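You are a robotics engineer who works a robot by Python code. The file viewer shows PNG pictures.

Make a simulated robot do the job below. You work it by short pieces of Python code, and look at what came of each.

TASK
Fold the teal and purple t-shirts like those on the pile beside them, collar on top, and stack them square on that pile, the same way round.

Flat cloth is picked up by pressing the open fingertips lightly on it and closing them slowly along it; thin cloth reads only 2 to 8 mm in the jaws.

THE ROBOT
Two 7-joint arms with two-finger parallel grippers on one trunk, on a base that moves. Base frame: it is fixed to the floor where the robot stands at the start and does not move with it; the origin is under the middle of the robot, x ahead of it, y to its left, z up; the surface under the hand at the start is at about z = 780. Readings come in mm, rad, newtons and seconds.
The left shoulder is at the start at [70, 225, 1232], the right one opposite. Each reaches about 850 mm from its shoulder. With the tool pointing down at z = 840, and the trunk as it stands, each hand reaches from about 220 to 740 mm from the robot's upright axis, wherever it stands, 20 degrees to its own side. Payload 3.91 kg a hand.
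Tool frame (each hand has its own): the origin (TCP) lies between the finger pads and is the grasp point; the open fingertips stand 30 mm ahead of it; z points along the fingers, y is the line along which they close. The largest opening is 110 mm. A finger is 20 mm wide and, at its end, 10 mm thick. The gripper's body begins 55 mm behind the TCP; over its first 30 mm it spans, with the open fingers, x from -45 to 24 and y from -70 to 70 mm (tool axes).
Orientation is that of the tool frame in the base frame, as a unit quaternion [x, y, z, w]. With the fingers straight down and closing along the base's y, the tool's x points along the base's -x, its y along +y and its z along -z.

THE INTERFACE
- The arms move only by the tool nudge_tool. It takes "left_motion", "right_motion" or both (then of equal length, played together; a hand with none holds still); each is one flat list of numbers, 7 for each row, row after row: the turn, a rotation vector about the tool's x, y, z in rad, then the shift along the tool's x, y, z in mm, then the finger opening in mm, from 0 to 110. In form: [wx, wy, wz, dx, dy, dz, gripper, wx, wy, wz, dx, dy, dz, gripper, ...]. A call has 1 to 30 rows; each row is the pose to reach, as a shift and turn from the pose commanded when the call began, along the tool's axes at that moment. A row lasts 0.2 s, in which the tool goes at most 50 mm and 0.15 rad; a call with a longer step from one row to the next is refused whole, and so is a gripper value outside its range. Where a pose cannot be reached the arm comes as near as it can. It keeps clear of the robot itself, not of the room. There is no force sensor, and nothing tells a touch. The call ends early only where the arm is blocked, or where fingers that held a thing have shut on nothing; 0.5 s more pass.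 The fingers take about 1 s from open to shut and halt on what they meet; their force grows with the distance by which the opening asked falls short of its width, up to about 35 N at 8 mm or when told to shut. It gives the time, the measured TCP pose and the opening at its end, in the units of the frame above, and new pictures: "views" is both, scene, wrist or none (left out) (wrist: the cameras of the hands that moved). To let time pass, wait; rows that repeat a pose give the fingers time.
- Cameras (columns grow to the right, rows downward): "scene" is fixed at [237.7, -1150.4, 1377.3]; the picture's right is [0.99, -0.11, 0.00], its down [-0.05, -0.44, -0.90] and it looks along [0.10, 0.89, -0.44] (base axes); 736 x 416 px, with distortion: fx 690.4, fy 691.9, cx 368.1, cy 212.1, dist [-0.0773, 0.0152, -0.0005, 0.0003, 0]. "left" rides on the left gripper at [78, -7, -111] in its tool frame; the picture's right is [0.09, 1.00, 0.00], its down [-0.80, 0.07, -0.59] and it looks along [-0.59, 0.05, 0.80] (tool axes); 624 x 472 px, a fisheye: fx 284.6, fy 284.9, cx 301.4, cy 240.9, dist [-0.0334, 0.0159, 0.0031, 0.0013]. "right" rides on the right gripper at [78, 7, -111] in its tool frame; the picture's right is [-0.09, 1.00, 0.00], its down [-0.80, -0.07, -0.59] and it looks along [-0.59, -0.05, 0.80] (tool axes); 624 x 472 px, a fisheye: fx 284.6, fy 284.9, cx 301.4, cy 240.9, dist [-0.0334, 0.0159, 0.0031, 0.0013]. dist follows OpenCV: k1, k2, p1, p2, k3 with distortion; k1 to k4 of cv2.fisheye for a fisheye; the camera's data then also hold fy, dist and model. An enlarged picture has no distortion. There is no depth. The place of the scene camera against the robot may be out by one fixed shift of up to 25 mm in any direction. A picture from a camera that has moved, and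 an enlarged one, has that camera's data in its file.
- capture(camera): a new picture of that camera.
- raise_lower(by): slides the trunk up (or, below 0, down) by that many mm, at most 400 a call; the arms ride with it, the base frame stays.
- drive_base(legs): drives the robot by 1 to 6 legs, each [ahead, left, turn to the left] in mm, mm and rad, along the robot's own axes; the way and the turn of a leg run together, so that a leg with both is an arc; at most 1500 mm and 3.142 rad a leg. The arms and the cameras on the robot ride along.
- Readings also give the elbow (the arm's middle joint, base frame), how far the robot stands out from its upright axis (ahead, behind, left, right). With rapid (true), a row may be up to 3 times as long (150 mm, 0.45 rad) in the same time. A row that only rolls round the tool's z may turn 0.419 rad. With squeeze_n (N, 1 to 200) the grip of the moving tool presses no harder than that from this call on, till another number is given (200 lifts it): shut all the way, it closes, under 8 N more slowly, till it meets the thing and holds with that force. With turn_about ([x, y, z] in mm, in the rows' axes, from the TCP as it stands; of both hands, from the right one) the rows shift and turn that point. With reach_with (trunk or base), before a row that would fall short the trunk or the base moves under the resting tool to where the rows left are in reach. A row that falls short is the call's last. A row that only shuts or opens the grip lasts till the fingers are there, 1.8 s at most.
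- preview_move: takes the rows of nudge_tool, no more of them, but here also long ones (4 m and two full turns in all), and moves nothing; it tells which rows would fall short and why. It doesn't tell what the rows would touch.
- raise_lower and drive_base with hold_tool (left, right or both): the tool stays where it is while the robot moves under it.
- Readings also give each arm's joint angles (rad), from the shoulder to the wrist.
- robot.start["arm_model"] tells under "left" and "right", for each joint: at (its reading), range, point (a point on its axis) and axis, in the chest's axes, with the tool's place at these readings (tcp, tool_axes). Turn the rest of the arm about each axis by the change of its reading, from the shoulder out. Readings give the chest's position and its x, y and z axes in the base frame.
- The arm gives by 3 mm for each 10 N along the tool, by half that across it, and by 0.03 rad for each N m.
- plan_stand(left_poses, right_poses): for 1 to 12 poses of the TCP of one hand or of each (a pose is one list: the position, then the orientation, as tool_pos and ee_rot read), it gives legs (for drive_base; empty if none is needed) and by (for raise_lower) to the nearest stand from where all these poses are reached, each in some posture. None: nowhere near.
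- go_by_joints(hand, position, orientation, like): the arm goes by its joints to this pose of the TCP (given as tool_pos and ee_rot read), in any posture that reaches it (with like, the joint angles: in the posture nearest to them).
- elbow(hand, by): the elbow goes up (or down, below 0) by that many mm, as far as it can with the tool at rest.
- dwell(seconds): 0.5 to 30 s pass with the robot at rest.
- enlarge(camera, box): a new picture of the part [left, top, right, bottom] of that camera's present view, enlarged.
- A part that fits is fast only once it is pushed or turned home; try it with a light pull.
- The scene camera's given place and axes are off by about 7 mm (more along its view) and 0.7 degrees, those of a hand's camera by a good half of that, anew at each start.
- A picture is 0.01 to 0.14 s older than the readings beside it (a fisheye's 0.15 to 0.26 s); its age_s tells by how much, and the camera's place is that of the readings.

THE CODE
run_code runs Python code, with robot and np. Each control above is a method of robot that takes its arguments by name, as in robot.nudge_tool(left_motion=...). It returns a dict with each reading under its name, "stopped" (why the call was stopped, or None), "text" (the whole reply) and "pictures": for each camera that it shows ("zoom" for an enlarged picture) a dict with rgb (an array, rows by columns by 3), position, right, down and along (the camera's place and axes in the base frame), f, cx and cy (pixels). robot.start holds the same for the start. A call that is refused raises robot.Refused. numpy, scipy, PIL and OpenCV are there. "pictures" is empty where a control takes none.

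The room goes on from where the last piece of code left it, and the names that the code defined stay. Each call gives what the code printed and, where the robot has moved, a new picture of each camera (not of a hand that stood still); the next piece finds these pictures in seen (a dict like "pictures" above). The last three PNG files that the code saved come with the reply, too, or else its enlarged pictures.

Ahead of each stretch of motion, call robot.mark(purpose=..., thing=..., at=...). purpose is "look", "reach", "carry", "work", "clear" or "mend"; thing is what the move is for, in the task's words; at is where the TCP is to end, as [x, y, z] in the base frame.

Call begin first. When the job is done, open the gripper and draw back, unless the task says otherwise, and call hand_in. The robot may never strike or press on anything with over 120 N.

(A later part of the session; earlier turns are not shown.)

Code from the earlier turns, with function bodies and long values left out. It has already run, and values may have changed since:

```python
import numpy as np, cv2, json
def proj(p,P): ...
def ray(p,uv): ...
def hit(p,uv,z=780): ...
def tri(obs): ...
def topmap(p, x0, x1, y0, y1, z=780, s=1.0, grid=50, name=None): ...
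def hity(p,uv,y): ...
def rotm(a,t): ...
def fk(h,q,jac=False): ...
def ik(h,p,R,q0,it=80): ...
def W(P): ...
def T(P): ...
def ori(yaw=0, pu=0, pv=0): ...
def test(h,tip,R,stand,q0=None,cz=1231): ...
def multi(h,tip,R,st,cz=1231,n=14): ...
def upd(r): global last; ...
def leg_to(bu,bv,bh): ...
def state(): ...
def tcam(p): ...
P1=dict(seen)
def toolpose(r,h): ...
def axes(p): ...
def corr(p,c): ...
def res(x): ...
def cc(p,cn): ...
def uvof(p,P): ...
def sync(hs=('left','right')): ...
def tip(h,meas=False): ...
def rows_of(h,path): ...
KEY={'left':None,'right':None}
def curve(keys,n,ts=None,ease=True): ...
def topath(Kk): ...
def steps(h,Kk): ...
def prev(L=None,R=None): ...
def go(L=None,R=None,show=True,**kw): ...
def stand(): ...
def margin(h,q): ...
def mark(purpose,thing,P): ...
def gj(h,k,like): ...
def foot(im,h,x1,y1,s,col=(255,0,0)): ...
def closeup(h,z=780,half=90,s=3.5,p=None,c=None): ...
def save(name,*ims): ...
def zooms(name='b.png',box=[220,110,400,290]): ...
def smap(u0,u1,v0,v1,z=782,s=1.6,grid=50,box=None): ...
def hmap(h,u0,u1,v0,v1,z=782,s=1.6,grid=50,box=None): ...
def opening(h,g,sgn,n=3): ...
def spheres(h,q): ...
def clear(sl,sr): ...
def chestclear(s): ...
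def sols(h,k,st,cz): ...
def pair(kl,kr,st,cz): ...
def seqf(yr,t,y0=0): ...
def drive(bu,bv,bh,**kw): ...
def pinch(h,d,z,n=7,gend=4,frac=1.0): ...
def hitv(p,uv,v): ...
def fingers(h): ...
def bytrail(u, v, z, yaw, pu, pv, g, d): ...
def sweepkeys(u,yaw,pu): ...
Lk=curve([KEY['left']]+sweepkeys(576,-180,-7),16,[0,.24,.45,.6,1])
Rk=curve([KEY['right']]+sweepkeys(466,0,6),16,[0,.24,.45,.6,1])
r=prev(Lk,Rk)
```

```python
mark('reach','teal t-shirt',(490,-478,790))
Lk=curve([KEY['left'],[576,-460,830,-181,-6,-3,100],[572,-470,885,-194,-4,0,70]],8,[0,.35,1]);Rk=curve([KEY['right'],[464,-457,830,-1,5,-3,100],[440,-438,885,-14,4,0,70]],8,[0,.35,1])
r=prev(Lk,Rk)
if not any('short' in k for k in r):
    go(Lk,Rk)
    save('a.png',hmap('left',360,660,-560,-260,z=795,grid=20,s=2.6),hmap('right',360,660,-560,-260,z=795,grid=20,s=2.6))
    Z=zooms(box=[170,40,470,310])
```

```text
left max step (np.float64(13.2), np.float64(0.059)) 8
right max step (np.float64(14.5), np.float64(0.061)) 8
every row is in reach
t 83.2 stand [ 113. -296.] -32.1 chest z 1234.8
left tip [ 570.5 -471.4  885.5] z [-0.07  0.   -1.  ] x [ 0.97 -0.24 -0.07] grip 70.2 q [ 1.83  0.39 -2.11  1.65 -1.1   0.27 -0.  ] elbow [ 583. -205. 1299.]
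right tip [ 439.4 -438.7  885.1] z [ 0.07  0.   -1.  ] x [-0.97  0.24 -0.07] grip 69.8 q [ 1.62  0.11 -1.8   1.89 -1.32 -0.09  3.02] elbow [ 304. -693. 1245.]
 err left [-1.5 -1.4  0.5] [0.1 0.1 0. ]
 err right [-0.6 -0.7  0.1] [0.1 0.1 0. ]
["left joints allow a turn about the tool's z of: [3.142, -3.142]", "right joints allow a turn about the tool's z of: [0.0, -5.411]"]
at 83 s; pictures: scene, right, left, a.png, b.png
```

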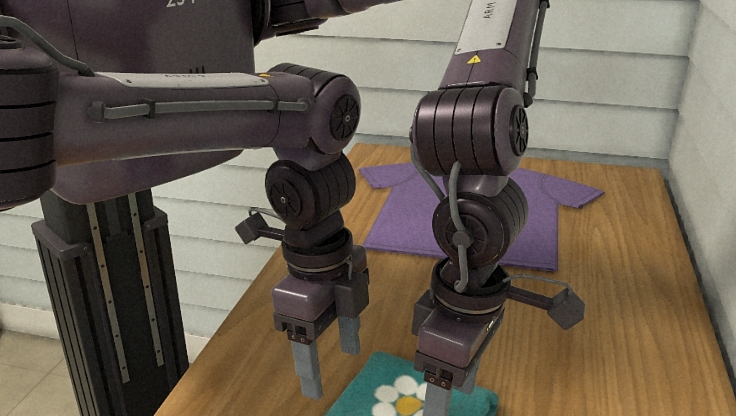

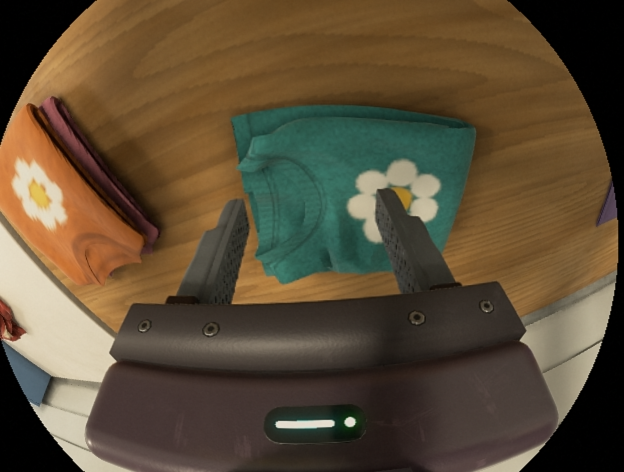

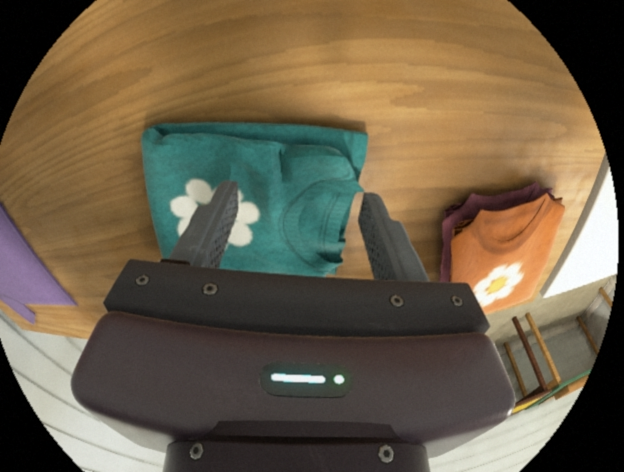

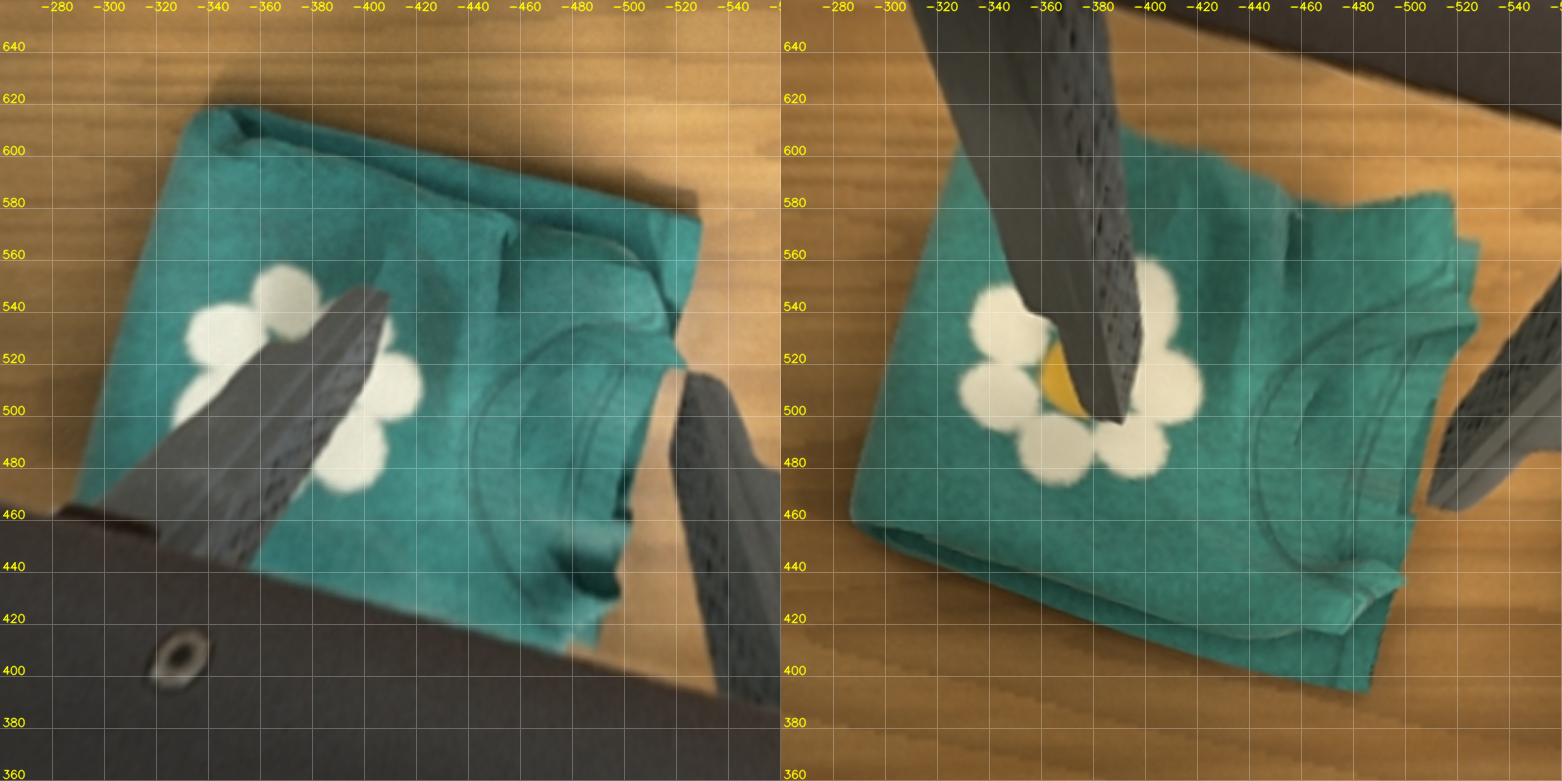

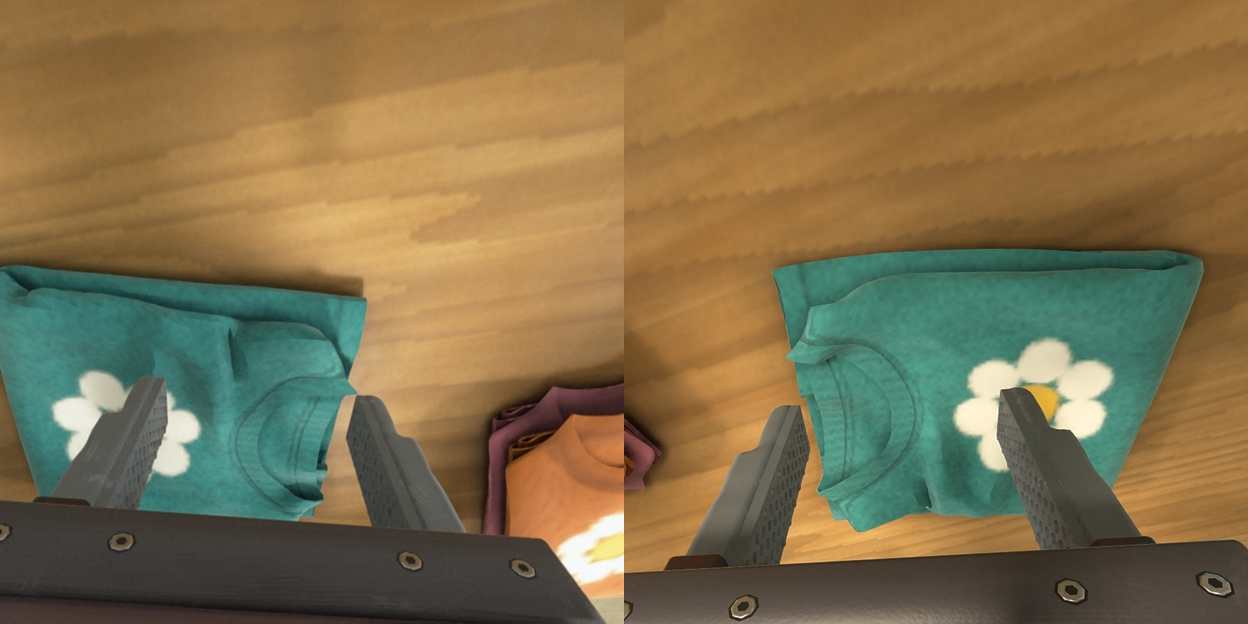

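```python
def frame(o,ang):
    a=np.array([np.cos(np.radians(ang)),np.sin(np.radians(ang))]); b=np.array([-a[1],a[0]]); o=np.array(o,float)
    return (lambda x,y:o+x*a+y*b),a,b
F,a_,b_=frame((486,-507),-104)
def lean(yaw,t):
    # fingers lean by t deg away from the camera side (hand leans toward its camera)
    x=ori(yaw)[:2,0]; return [-t*x[0],-t*x[1]]
def K(xy,z,yaw,t,g,extra=(0,0)):
    l=lean(yaw,t); return [xy[0],xy[1],z,yaw,l[0]+extra[0],l[1]+extra[1],g]
Lk=curve([KEY['left'],K(F(-51,64),815,-194,4,60),K(F(-51,64),785,-194,4,60)],9,[0,.6,1])
Rk=curve([KEY['right'],K(F(-50,-62),815,-13,4,60),K(F(-50,-62),785,-13,4,60)],9,[0,.6,1])
r=prev(Lk,Rk)
if not any('short' in k for k in r):
    go(Lk,Rk); Z=zooms(box=[200,100,420,300]); save('a.png',closeup('left',z=790,half=70,s=4),closeup('right',z=790,half=70,s=4))
```

```text
left max step (np.float64(15.5), np.float64(0.004)) 9
right max step (np.float64(15.3), np.float64(0.006)) 9
every row is in reach
t 85.5 stand [ 113. -296.] -32.1 chest z 1236.2
left tip [ 559.1 -475.1  788.3] z [-0.07  0.02 -1.  ] x [ 0.97 -0.24 -0.07] grip 59.5 q [ 1.63  0.28 -2.19  1.5  -0.97  0.16 -0.02] elbow [ 581. -238. 1242.]
right tip [ 437.3 -444.4  788.2] z [ 0.07 -0.01 -1.  ] x [-0.97  0.22 -0.07] grip 59.5 q [ 1.46  0.07 -1.98  1.73 -1.15 -0.25  2.88] elbow [ 309. -682. 1194.]
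 err left [-1.4 -2.1  3.3] [-0.  -0.   0.1]
 err right [-0.6 -0.9  3.2] [ 0.2 -0.2  0.2]
["left joints allow a turn about the tool's z of: [3.142, -3.316]", "right joints allow a turn about the tool's z of: [0.175, -3.491]"]
at 87 s; pictures: scene, right, left, b.png, a.png
```

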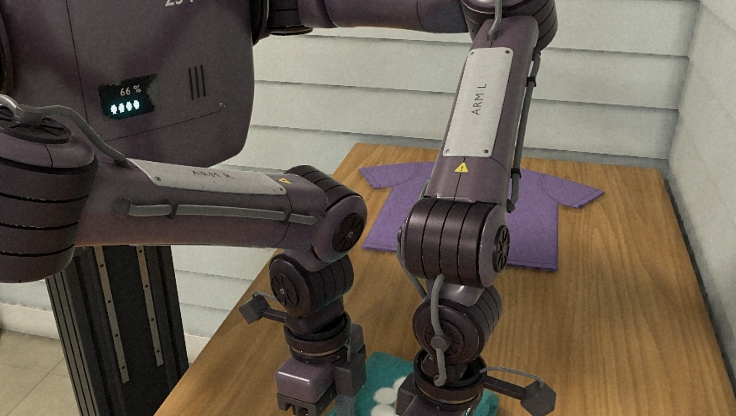

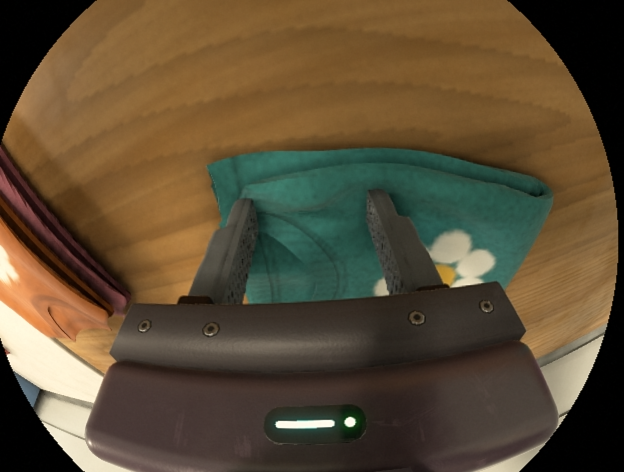

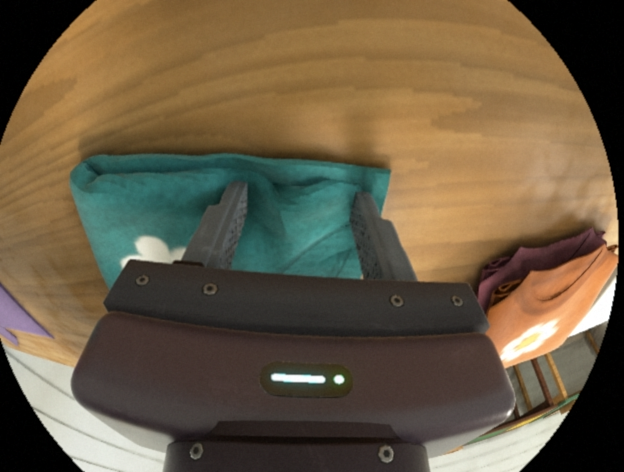

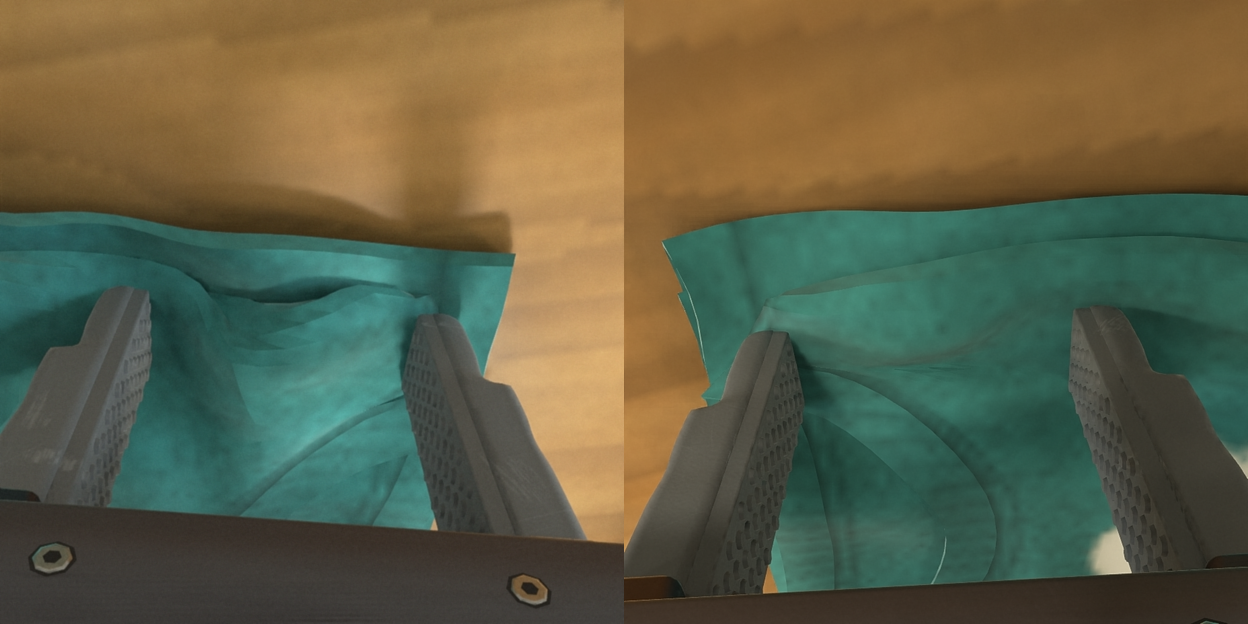

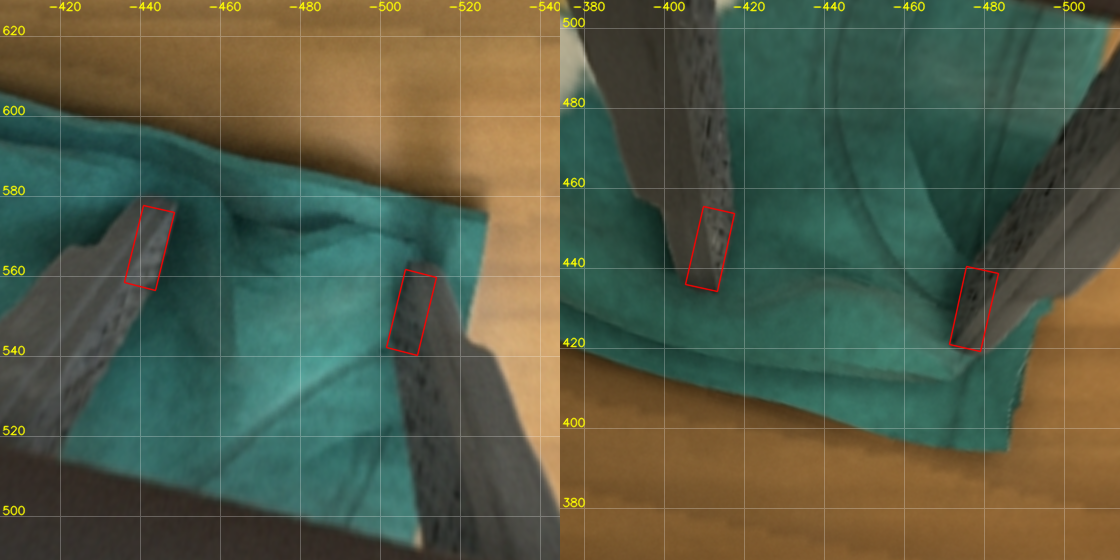

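```python
mark('carry','teal t-shirt',(412,-715,820))
go(pinch('left',-a_,785,n=9,gend=13),pinch('right',-a_,785,n=9,gend=13));Z=zooms(box=[210,100,410,300])
```

```text
t 93.6 stand [ 113. -296.] -32.1 chest z 1235.7
left tip [ 563.4 -454.1  790.1] z [-0.07  0.02 -1.  ] x [ 0.97 -0.24 -0.07] grip 9.8 q [ 1.65  0.35 -2.2   1.56 -0.97  0.14 -0.04] elbow [ 587. -218. 1245.]
right tip [ 443.8 -423.7  789. ] z [ 0.08 -0.02 -1.  ] x [-0.97  0.22 -0.08] grip 8.8 q [ 1.44 -0.   -1.96  1.68 -1.18 -0.25  2.92] elbow [ 319. -662. 1190.]
 err left [-2.7 -3.9  5.1] [-0.   0.1 -0. ]
 err right [ 0.2 -3.   4. ] [-0.3 -0.3 -0.1]
["left joints allow a turn about the tool's z of: [3.142, -3.316]", "right joints allow a turn about the tool's z of: [0.175, -3.142]"]
at 94 s; pictures: scene, right, left, b.png
```

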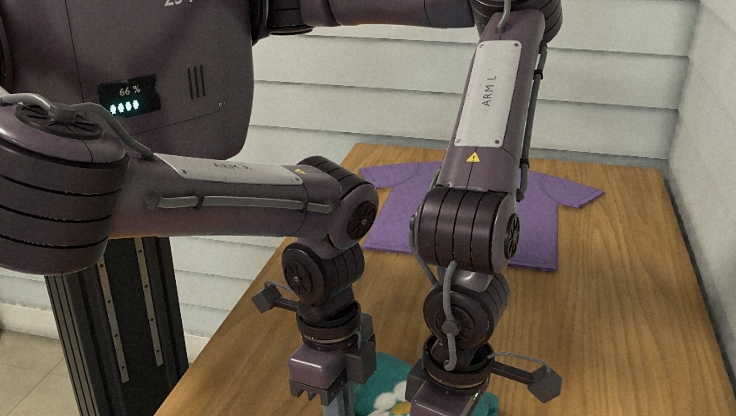

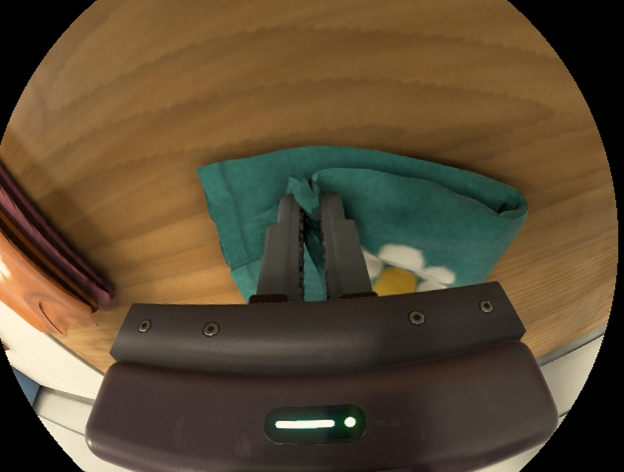

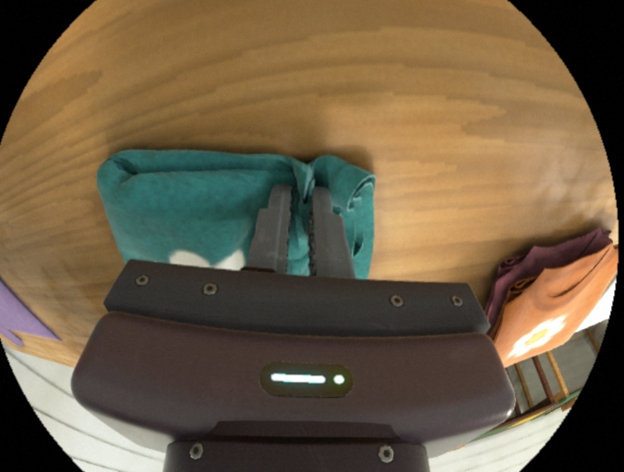

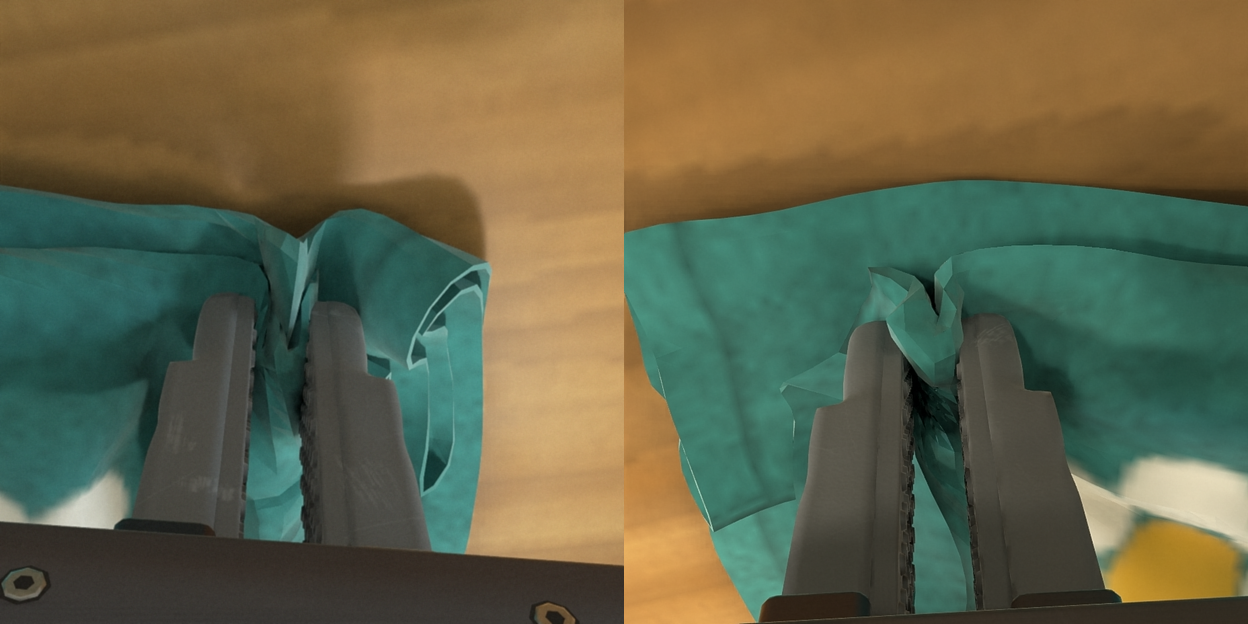

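```python
state()
save('a.png',closeup('left',z=788,half=80,s=4),closeup('right',z=788,half=80,s=4))
za=robot.enlarge(camera='right',box=[180,130,380,310])['pictures']['zoom'];zb=robot.enlarge(camera='left',box=[260,130,400,290])['pictures']['zoom'];save('b.png',zb['rgb'],za['rgb'])
```

```text
t 93.6 stand [ 113. -296.] -32.1 chest z 1235.7
left tip [ 563.4 -454.1  790.1] z [-0.07  0.02 -1.  ] x [ 0.97 -0.24 -0.07] grip 9.8 q [ 1.65  0.35 -2.2   1.56 -0.97  0.14 -0.04] elbow [ 587. -218. 1245.]
right tip [ 443.8 -423.7  789. ] z [ 0.08 -0.02 -1.  ] x [-0.97  0.22 -0.08] grip 8.8 q [ 1.44 -0.   -1.96  1.68 -1.18 -0.25  2.92] elbow [ 319. -662. 1190.]
at 94 s; pictures: a.png, b.png
```

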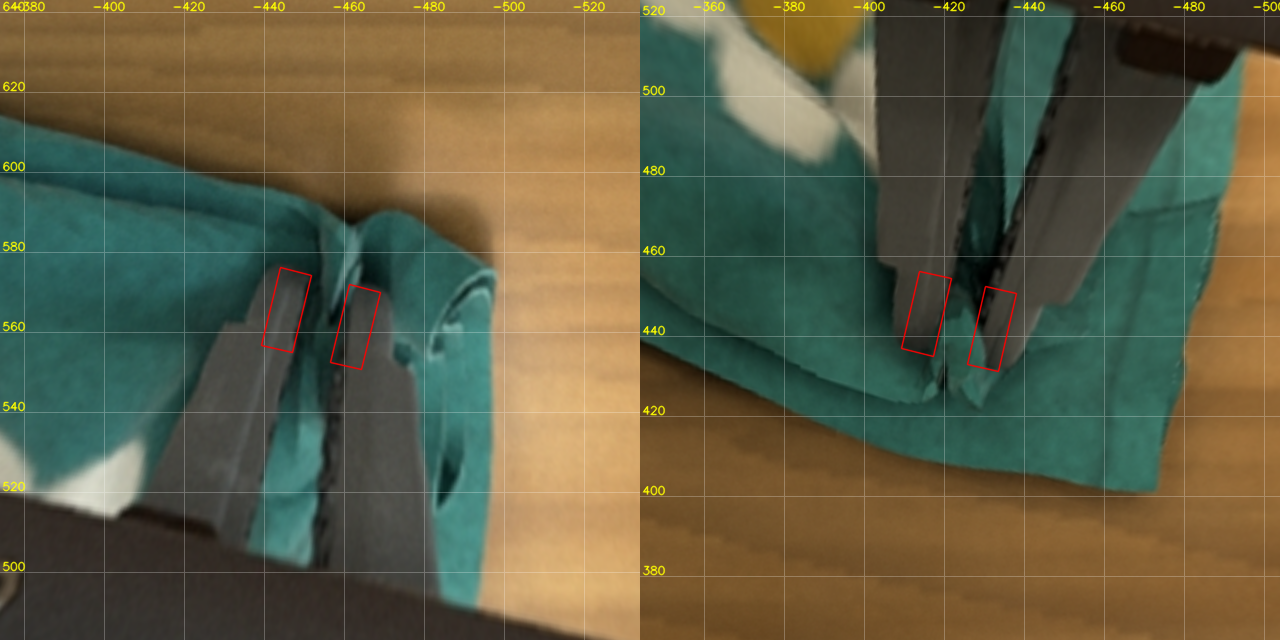

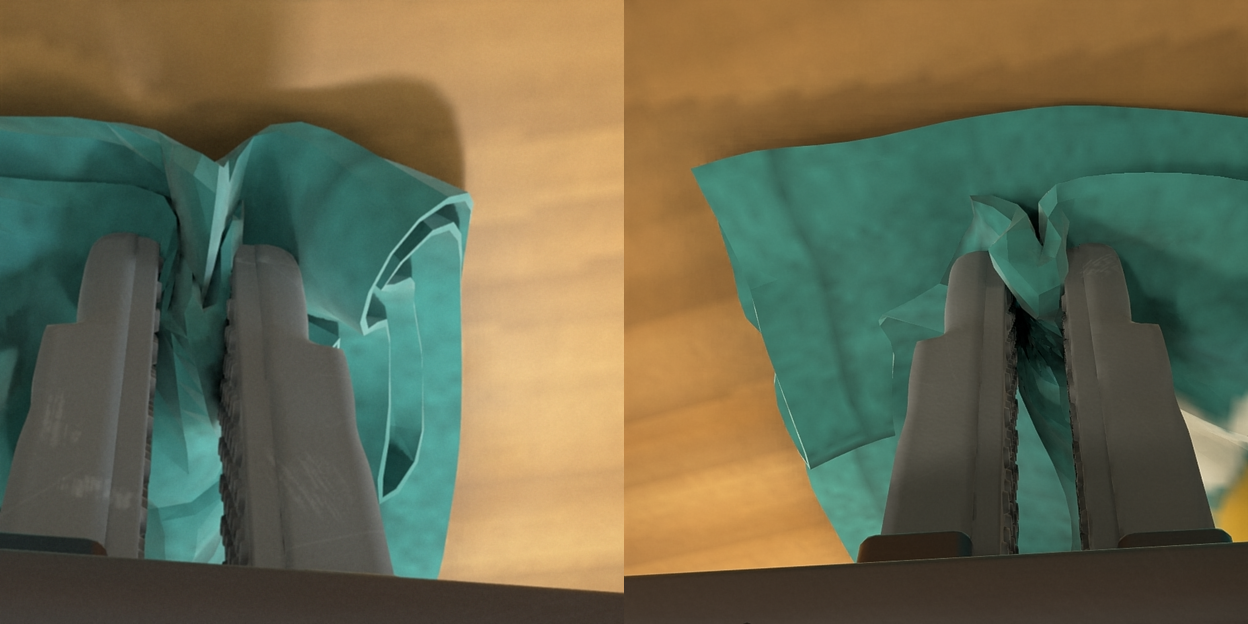

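```python
mark('mend','teal t-shirt',(432,-414,786))
def KI(xy,z,yaw,t,tilt,g,d):
    # key placed by the inner finger (side d); the fingers lean toward d by tilt deg, so the outer finger is lower
    l=lean(yaw,t); return bytrail(xy[0],xy[1],z,yaw,l[0]+tilt*d[0],l[1]+tilt*d[1],g,d)
d=-a_; inn=np.array([435.,-411.])
k0=KEY['right'].copy();k0[6]=10
Rk=curve([k0,KI((443,-418),796,-13,4,0,22,d),KI((438,-413),806,-13,4,2,52,d),KI(inn,803,-13,4,4.5,58,d),KI(inn,785.5,-13,4,4.5,58,d)],10,[0,.2,.5,.65,1],ease=False)
r=prev(None,Rk)
if not any('short' in k for k in r):
    go(None,Rk); za=robot.enlarge(camera='right',box=[190,120,420,310])['pictures']['zoom'];save('a.png',closeup('right',z=786,half=80,s=4),za['rgb'])
```

```text
right max step (np.float64(7.5), np.float64(0.034)) 10
every row is in reach
t 95.8 stand [ 113. -296.] -32.1 chest z 1235.9
left tip [ 563.6 -453.8  790.3] z [-0.07  0.02 -1.  ] x [ 0.97 -0.24 -0.07] grip 9.5 q [ 1.65  0.35 -2.2   1.56 -0.97  0.14 -0.04] elbow [ 587. -218. 1246.]
right tip [ 427.6 -440.6  786.5] z [ 0.09  0.06 -0.99] x [-0.97  0.23 -0.07] grip 57.2 q [ 1.42  0.16 -1.96  1.8  -1.1  -0.28  2.84] elbow [ 292. -701. 1185.]
 err left [-2.5 -3.6  5.3] [-0.   0.1 -0. ]
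 err right [-0.9 -1.5  3.3] [-0.  -0.2  0.1]
["right joints allow a turn about the tool's z of: [0.349, -3.84]"]
at 96 s; pictures: scene, right, a.png
```

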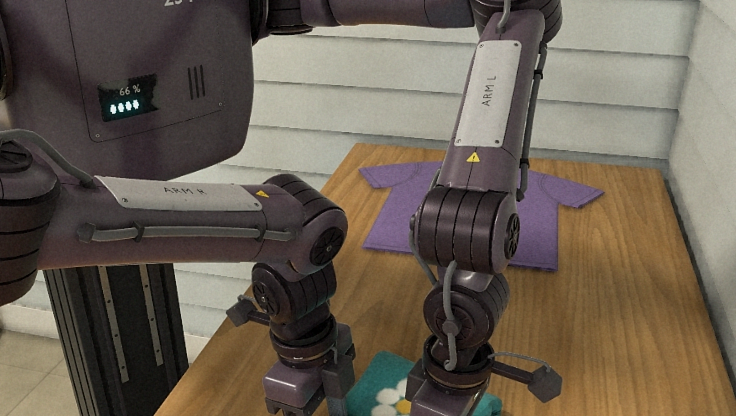

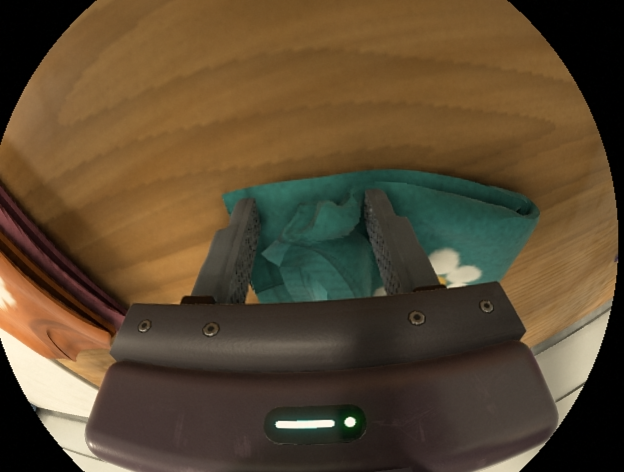

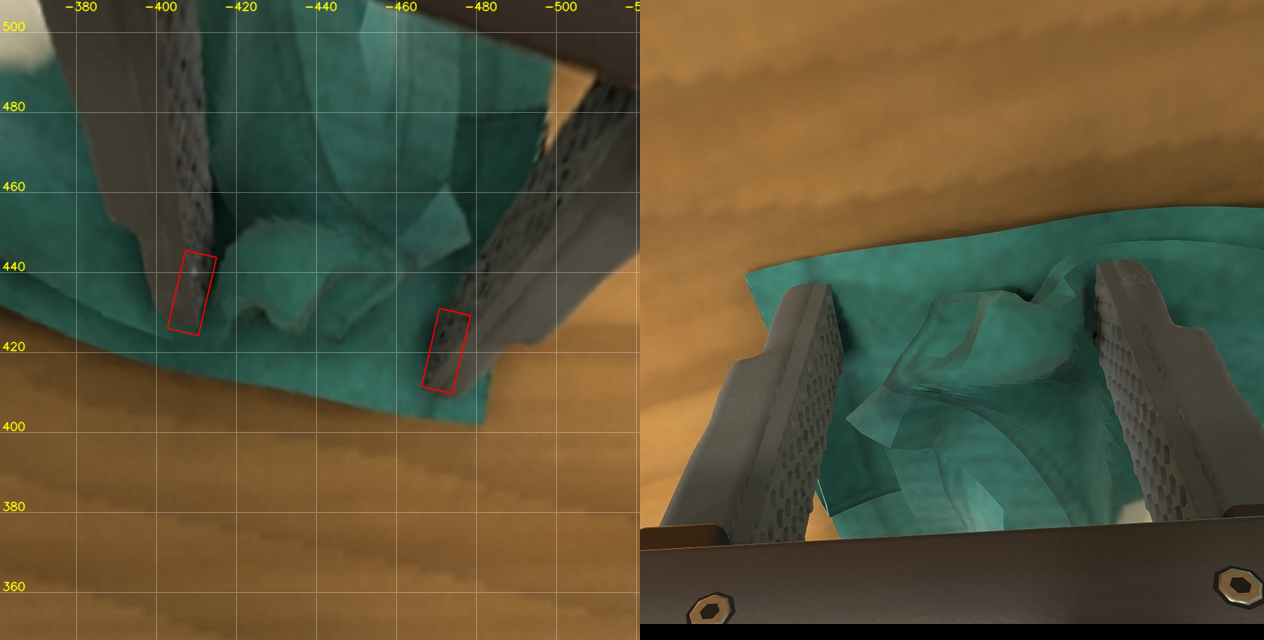

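```python
def pinch2(inn,z,yaw,t,d,g0,n=7,gend=12,t0=4.5,t1=12):
    out=[]
    for i,g in enumerate(list(np.linspace(g0,0,n+1)[1:])+[0]):
        ge=max(g,gend); tl=t0+(t1-t0)*((g0-ge)/(g0-gend))**2
        k=KI(inn,z,yaw,t,tl,ge,d); k[6]=g; out.append(k)
    return np.array(out)
go(None,pinch2(inn,785.5,-13,4,d,58))
za=robot.enlarge(camera='right',box=[210,120,400,300])['pictures']['zoom'];save('a.png',closeup('right',z=786,half=80,s=4),za['rgb'])
```

```text
t 99.2 stand [ 113. -296.] -32.1 chest z 1232.3
left tip [ 563.7 -453.8  790.1] z [-0.07  0.01 -1.  ] x [ 0.97 -0.25 -0.07] grip 9.5 q [ 1.65  0.36 -2.2   1.57 -0.97  0.14 -0.04] elbow [ 587. -216. 1244.]
right tip [ 433.6 -417.8  787.5] z [ 0.13  0.19 -0.97] x [-0.97  0.25 -0.08] grip 10.5 q [ 1.4   0.22 -1.95  1.83 -0.97 -0.27  2.78] elbow [ 280. -716. 1176.]
 err left [-2.4 -3.6  5.1] [-0.3  0.3 -0.2]
 err right [-0.1 -1.1  3.3] [ 0.3 -0.6 -0.3]
["right joints allow a turn about the tool's z of: [0.349, -6.283]"]
at 99 s; pictures: scene, right, a.png
```

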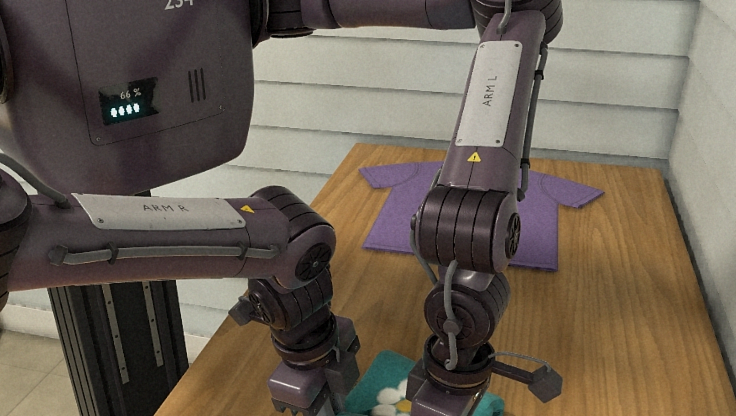

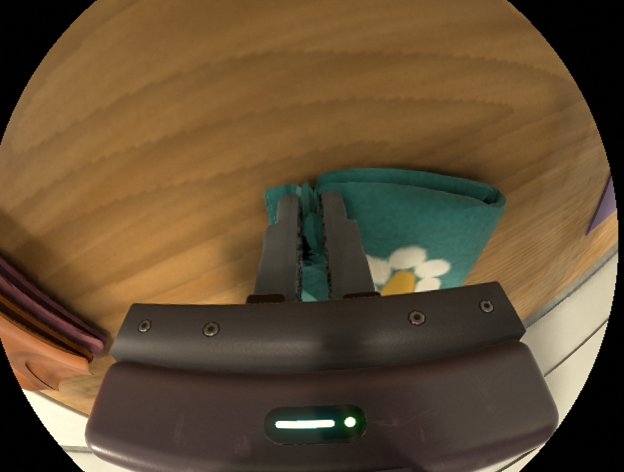

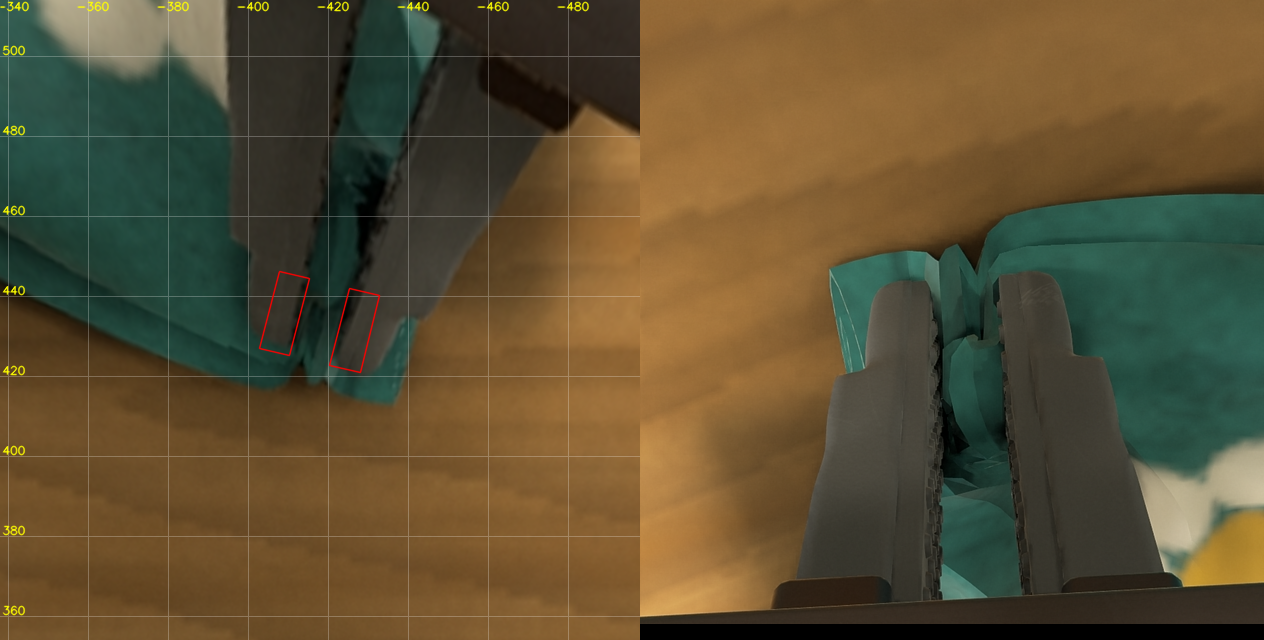

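```python
FP_,A_,B_=frame((385,-720),9.3)
def pairkeys(mid,z,ang,sep,tl=(0,0),g=(0,0),t=4):
    f,a,b=frame(mid,ang); out=[]
    for s,yaw,ti,gi in ((1,ang-90,tl[0],g[0]),(-1,ang+90,tl[1],g[1])):
        out.append(K(f(0,s*sep/2),z,yaw,t,gi,extra=-ti*a))
    return out
def paircurve(keys,n,ts=None,ease=True):
    # keys: u,v,z,ang,sep,tiltL,tiltR
    C=curve(keys,n,ts,ease); P=[pairkeys(c[:2],c[2],c[3],c[4],c[5:7]) for c in C]
    return np.array([p[0] for p in P]),np.array([p[1] for p in P])
mid0=(KEY['left'][:2]+KEY['right'][:2])/2; dv=KEY['left'][:2]-KEY['right'][:2]; sep=np.linalg.norm(dv); ang0=np.degrees(np.arctan2(dv[1],dv[0]))-90; print(mid0,sep,ang0)
mark('carry','teal t-shirt',(412,-715,820))
k0=[*mid0,785,ang0,sep,0,12]
k1=[mid0[0],mid0[1]-5,860,ang0+4,sep,0,6]; k2=[480,-470,965,-85,sep,0,2]
Lk,Rk=paircurve([k0,k1,k2],10,[0,.45,1])
k3=[390,-610,985,-35,sep,0,0]; k4=[*FP_(-112,-5),965,9.3,sep,0,0]
L2,R2=paircurve([k2,k3,k4],18)
r=prev(np.vstack([Lk,L2]),np.vstack([Rk,R2]))
```

```text
[ 499.89 -433.45] 136.62837022704932 -104.18532527417227
left max step (np.float64(27.0), np.float64(0.117)) 28
right max step (np.float64(26.2), np.float64(0.117)) 28
left hand would fall short: row 26, 27, 28 (row 26: the arm would meet the robot's body; short by 21.0 mm and 0.07 rad; no clear posture reaches the last pose from here; it does with the base 71.0 mm ahead and -71.0 to the left; it does with the tool turned by [-0.506, 0.105, 0.0] rad about the base axes; with reach_with the robot looks for a place from which the rows are in reach)
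at 99 s; pictures: scene
```

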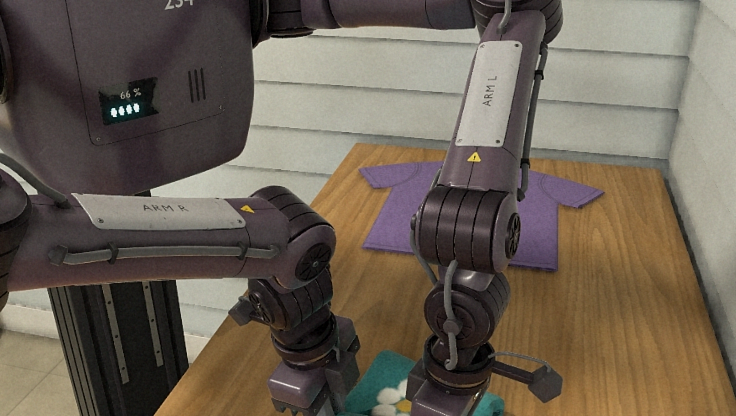

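```python
k3=[430,-525,980,-42,sep,0,0]; k4=[368,-562,975,-1,sep,0,0]
Lk,Rk=paircurve([k0,k1,k2,k3,k4],24,[0,.22,.48,.74,1])
r=prev(Lk,Rk)
# floor map from the left camera before the lift
pl=robot.capture(camera='left')['pictures']['left']
topmap(cc(P1['right'],'right'),-600,700,-1600,-100,z=0,s=.6,grid=100,name='a.png')
topmap(cc(pl,'left'),-2500,500,-3000,500,z=0,s=.3,grid=250,name='b.png')
```

```text
left max step (np.float64(25.6), np.float64(0.171)) 24
right max step (np.float64(27.0), np.float64(0.171)) 24
every row is in reach
at 99 s; pictures: scene, a.png, b.png
```

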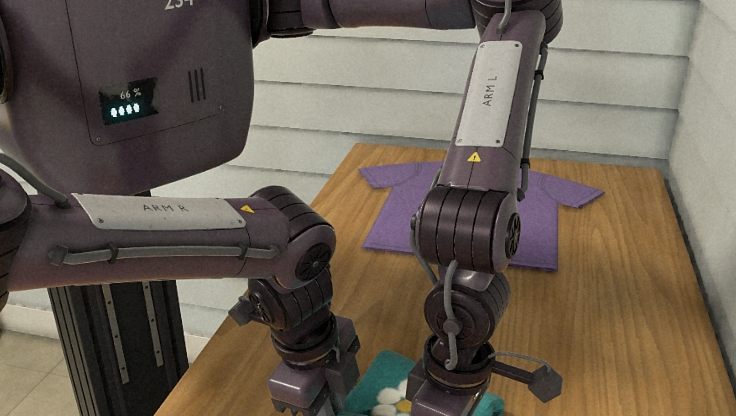

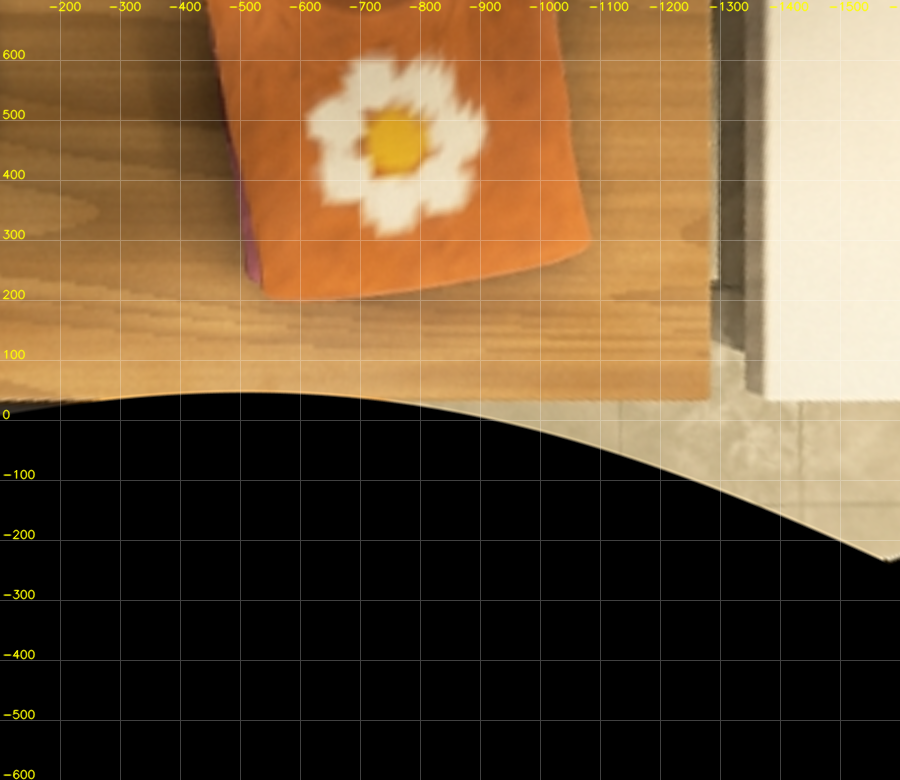

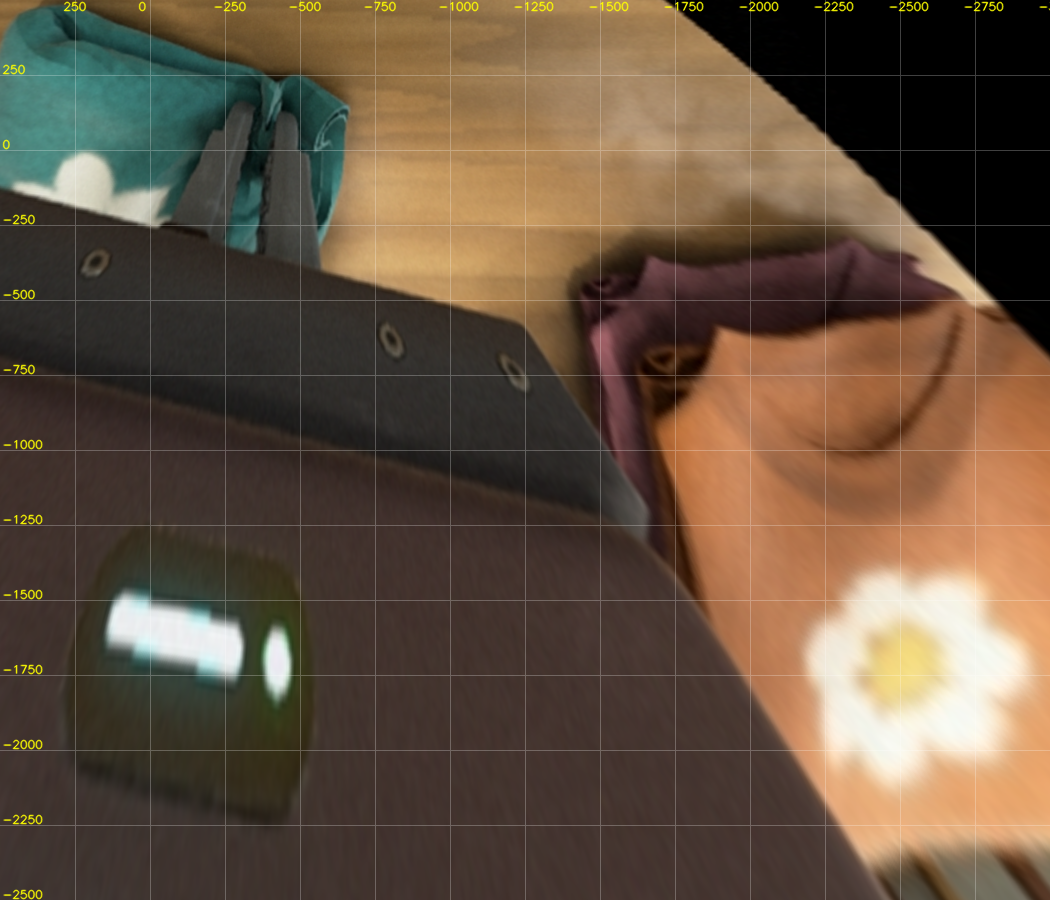

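```python
Lk,Rk=paircurve([k0,k1,k2],10,[0,.45,1])
go(Lk,Rk);Z=zooms(box=[170,70,450,320])
za=robot.enlarge(camera='scene',box=[280,230,520,416])['pictures']['zoom'];save('a.png',za['rgb'])
```

```text
t 101.7 stand [ 113. -296.] -32.1 chest z 1232.4
left tip [ 546.7 -465.4  965.3] z [-0.07 -0.   -1.  ] x [ 0.99  0.09 -0.07] grip 9.2 q [ 1.96  0.46 -1.96  1.79 -1.26  0.35  0.39] elbow [ 578. -180. 1330.]
right tip [ 411.1 -477.2  965.3] z [ 0.06  0.04 -1.  ] x [-0.99 -0.09 -0.07] grip 10.0 q [ 1.92  0.32 -1.79  2.12 -1.24  0.17  2.73] elbow [ 250. -732. 1327.]
 err left [-1.4 -1.4  0.3] [ 0.  -0.1 -0.1]
 err right [-0.9 -1.3  0.3] [0.2 0.1 0.1]
["left joints allow a turn about the tool's z of: [3.665, -2.618]", "right joints allow a turn about the tool's z of: [0.349, -6.109]"]
at 103 s; pictures: scene, right, left, b.png, a.png
```

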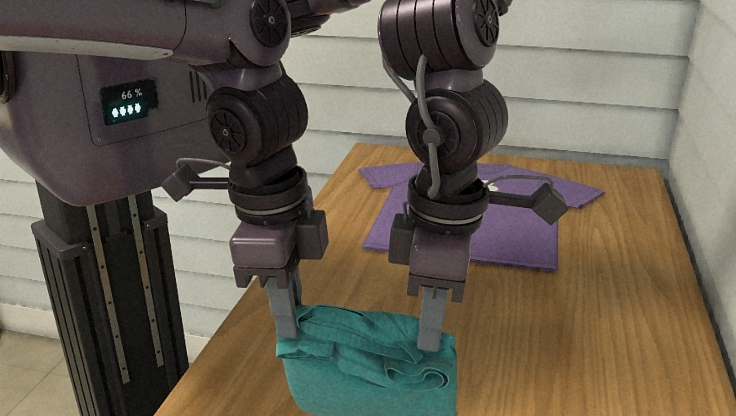

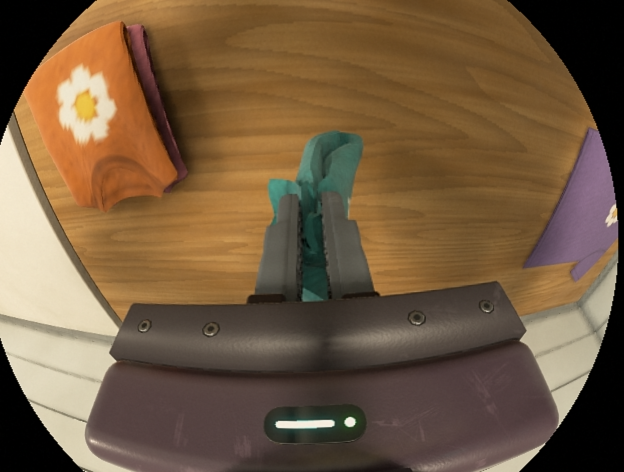

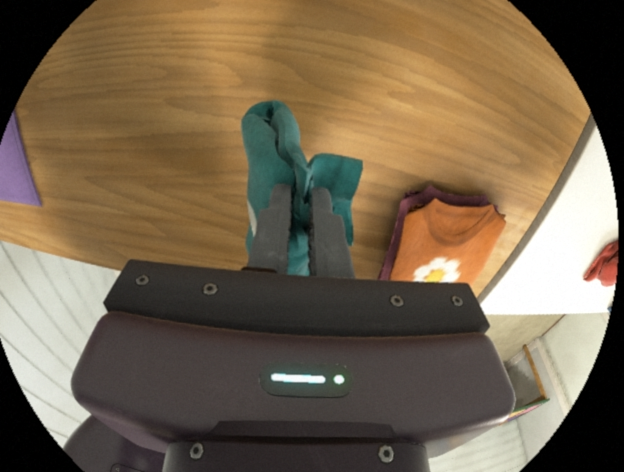

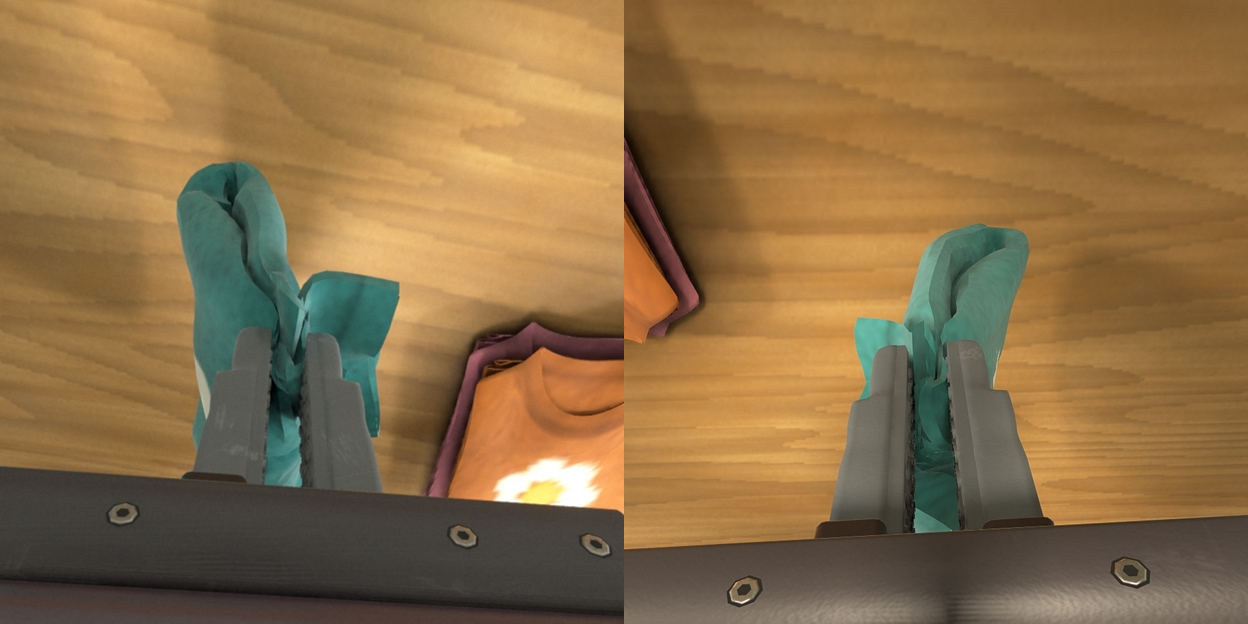

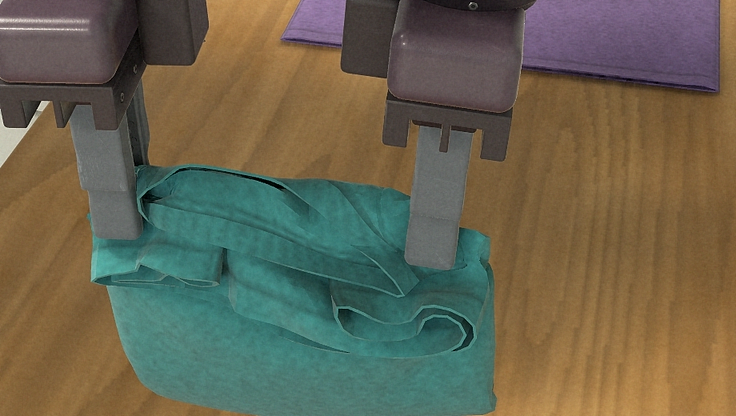

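```python
Lk,Rk=paircurve([k2,k3,k4],15)
r=prev(Lk,Rk)
if not any('short' in k for k in r):
    go(Lk,Rk)
    st=stand(); m=np.array(k4[:2])-st[:2]; bh=st[2]+(9.3-k4[3]); c,s=np.cos(np.radians(9.3-k4[3])),np.sin(np.radians(9.3-k4[3]))
    tgt=FP_(-112,-5)-np.array([c*m[0]-s*m[1],s*m[0]+c*m[1]]); print(tgt,bh)
    drive(tgt[0],tgt[1],bh); Z=zooms(box=[130,20,490,320])
```

```text
left max step (np.float64(17.2), np.float64(0.124)) 15
right max step (np.float64(16.1), np.float64(0.124)) 15
every row is in reach
t 109.7 stand [ 113. -296.] -32.1 chest z 1233.0
left tip [ 368.7 -495.4  974.8] z [-0.   -0.07 -1.  ] x [ 0.02  1.   -0.07] grip 8.8 q [ 1.96  0.17 -1.76  2.1  -1.23  0.22  2.48] elbow [ 548. -262. 1344.]
right tip [ 365.7 -631.2  975.2] z [ 0.    0.07 -1.  ] x [-0.02 -1.   -0.07] grip 9.0 q [ 2.11  0.78 -2.06  2.16 -1.23  0.31  0.8 ] elbow [ 121. -795. 1341.]
 err left [-0.5 -1.7 -0.2] [ 0.  -0.1 -0.3]
 err right [-1.1 -0.9  0.2] [ 0.3 -0.1 -0.2]
["left joints allow a turn about the tool's z of: [5.76, -0.524]", "right joints allow a turn about the tool's z of: [2.269, -3.84]"]
[ -23.  -526.7] -21.781863577391828
t 112.5 stand [ -23. -530.] -21.9 chest z 1233.0
left tip [ 260.6 -684.5  975.2] z [ 0.01 -0.07 -1.  ] x [-0.16  0.99 -0.07] grip 8.8 q [ 1.96  0.17 -1.76  2.1  -1.23  0.22  2.49] elbow [ 396. -422. 1344.]
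right tip [ 282.5 -819.5  974.5] z [-0.01  0.07 -1.  ] x [ 0.16 -0.98 -0.07] grip 8.8 q [ 2.11  0.78 -2.06  2.16 -1.23  0.3   0.8 ] elbow [   71. -1022.  1341.]
{'left': array([ 260.62, -684.52,  975.17,  -80.98,    0.72,   -3.75,    0.  ]), 'right': array([ 282.51, -819.47,  974.48,   99.34,   -0.5 ,    4.14,    0.  ])}
at 113 s; pictures: scene, right, left, b.png
```

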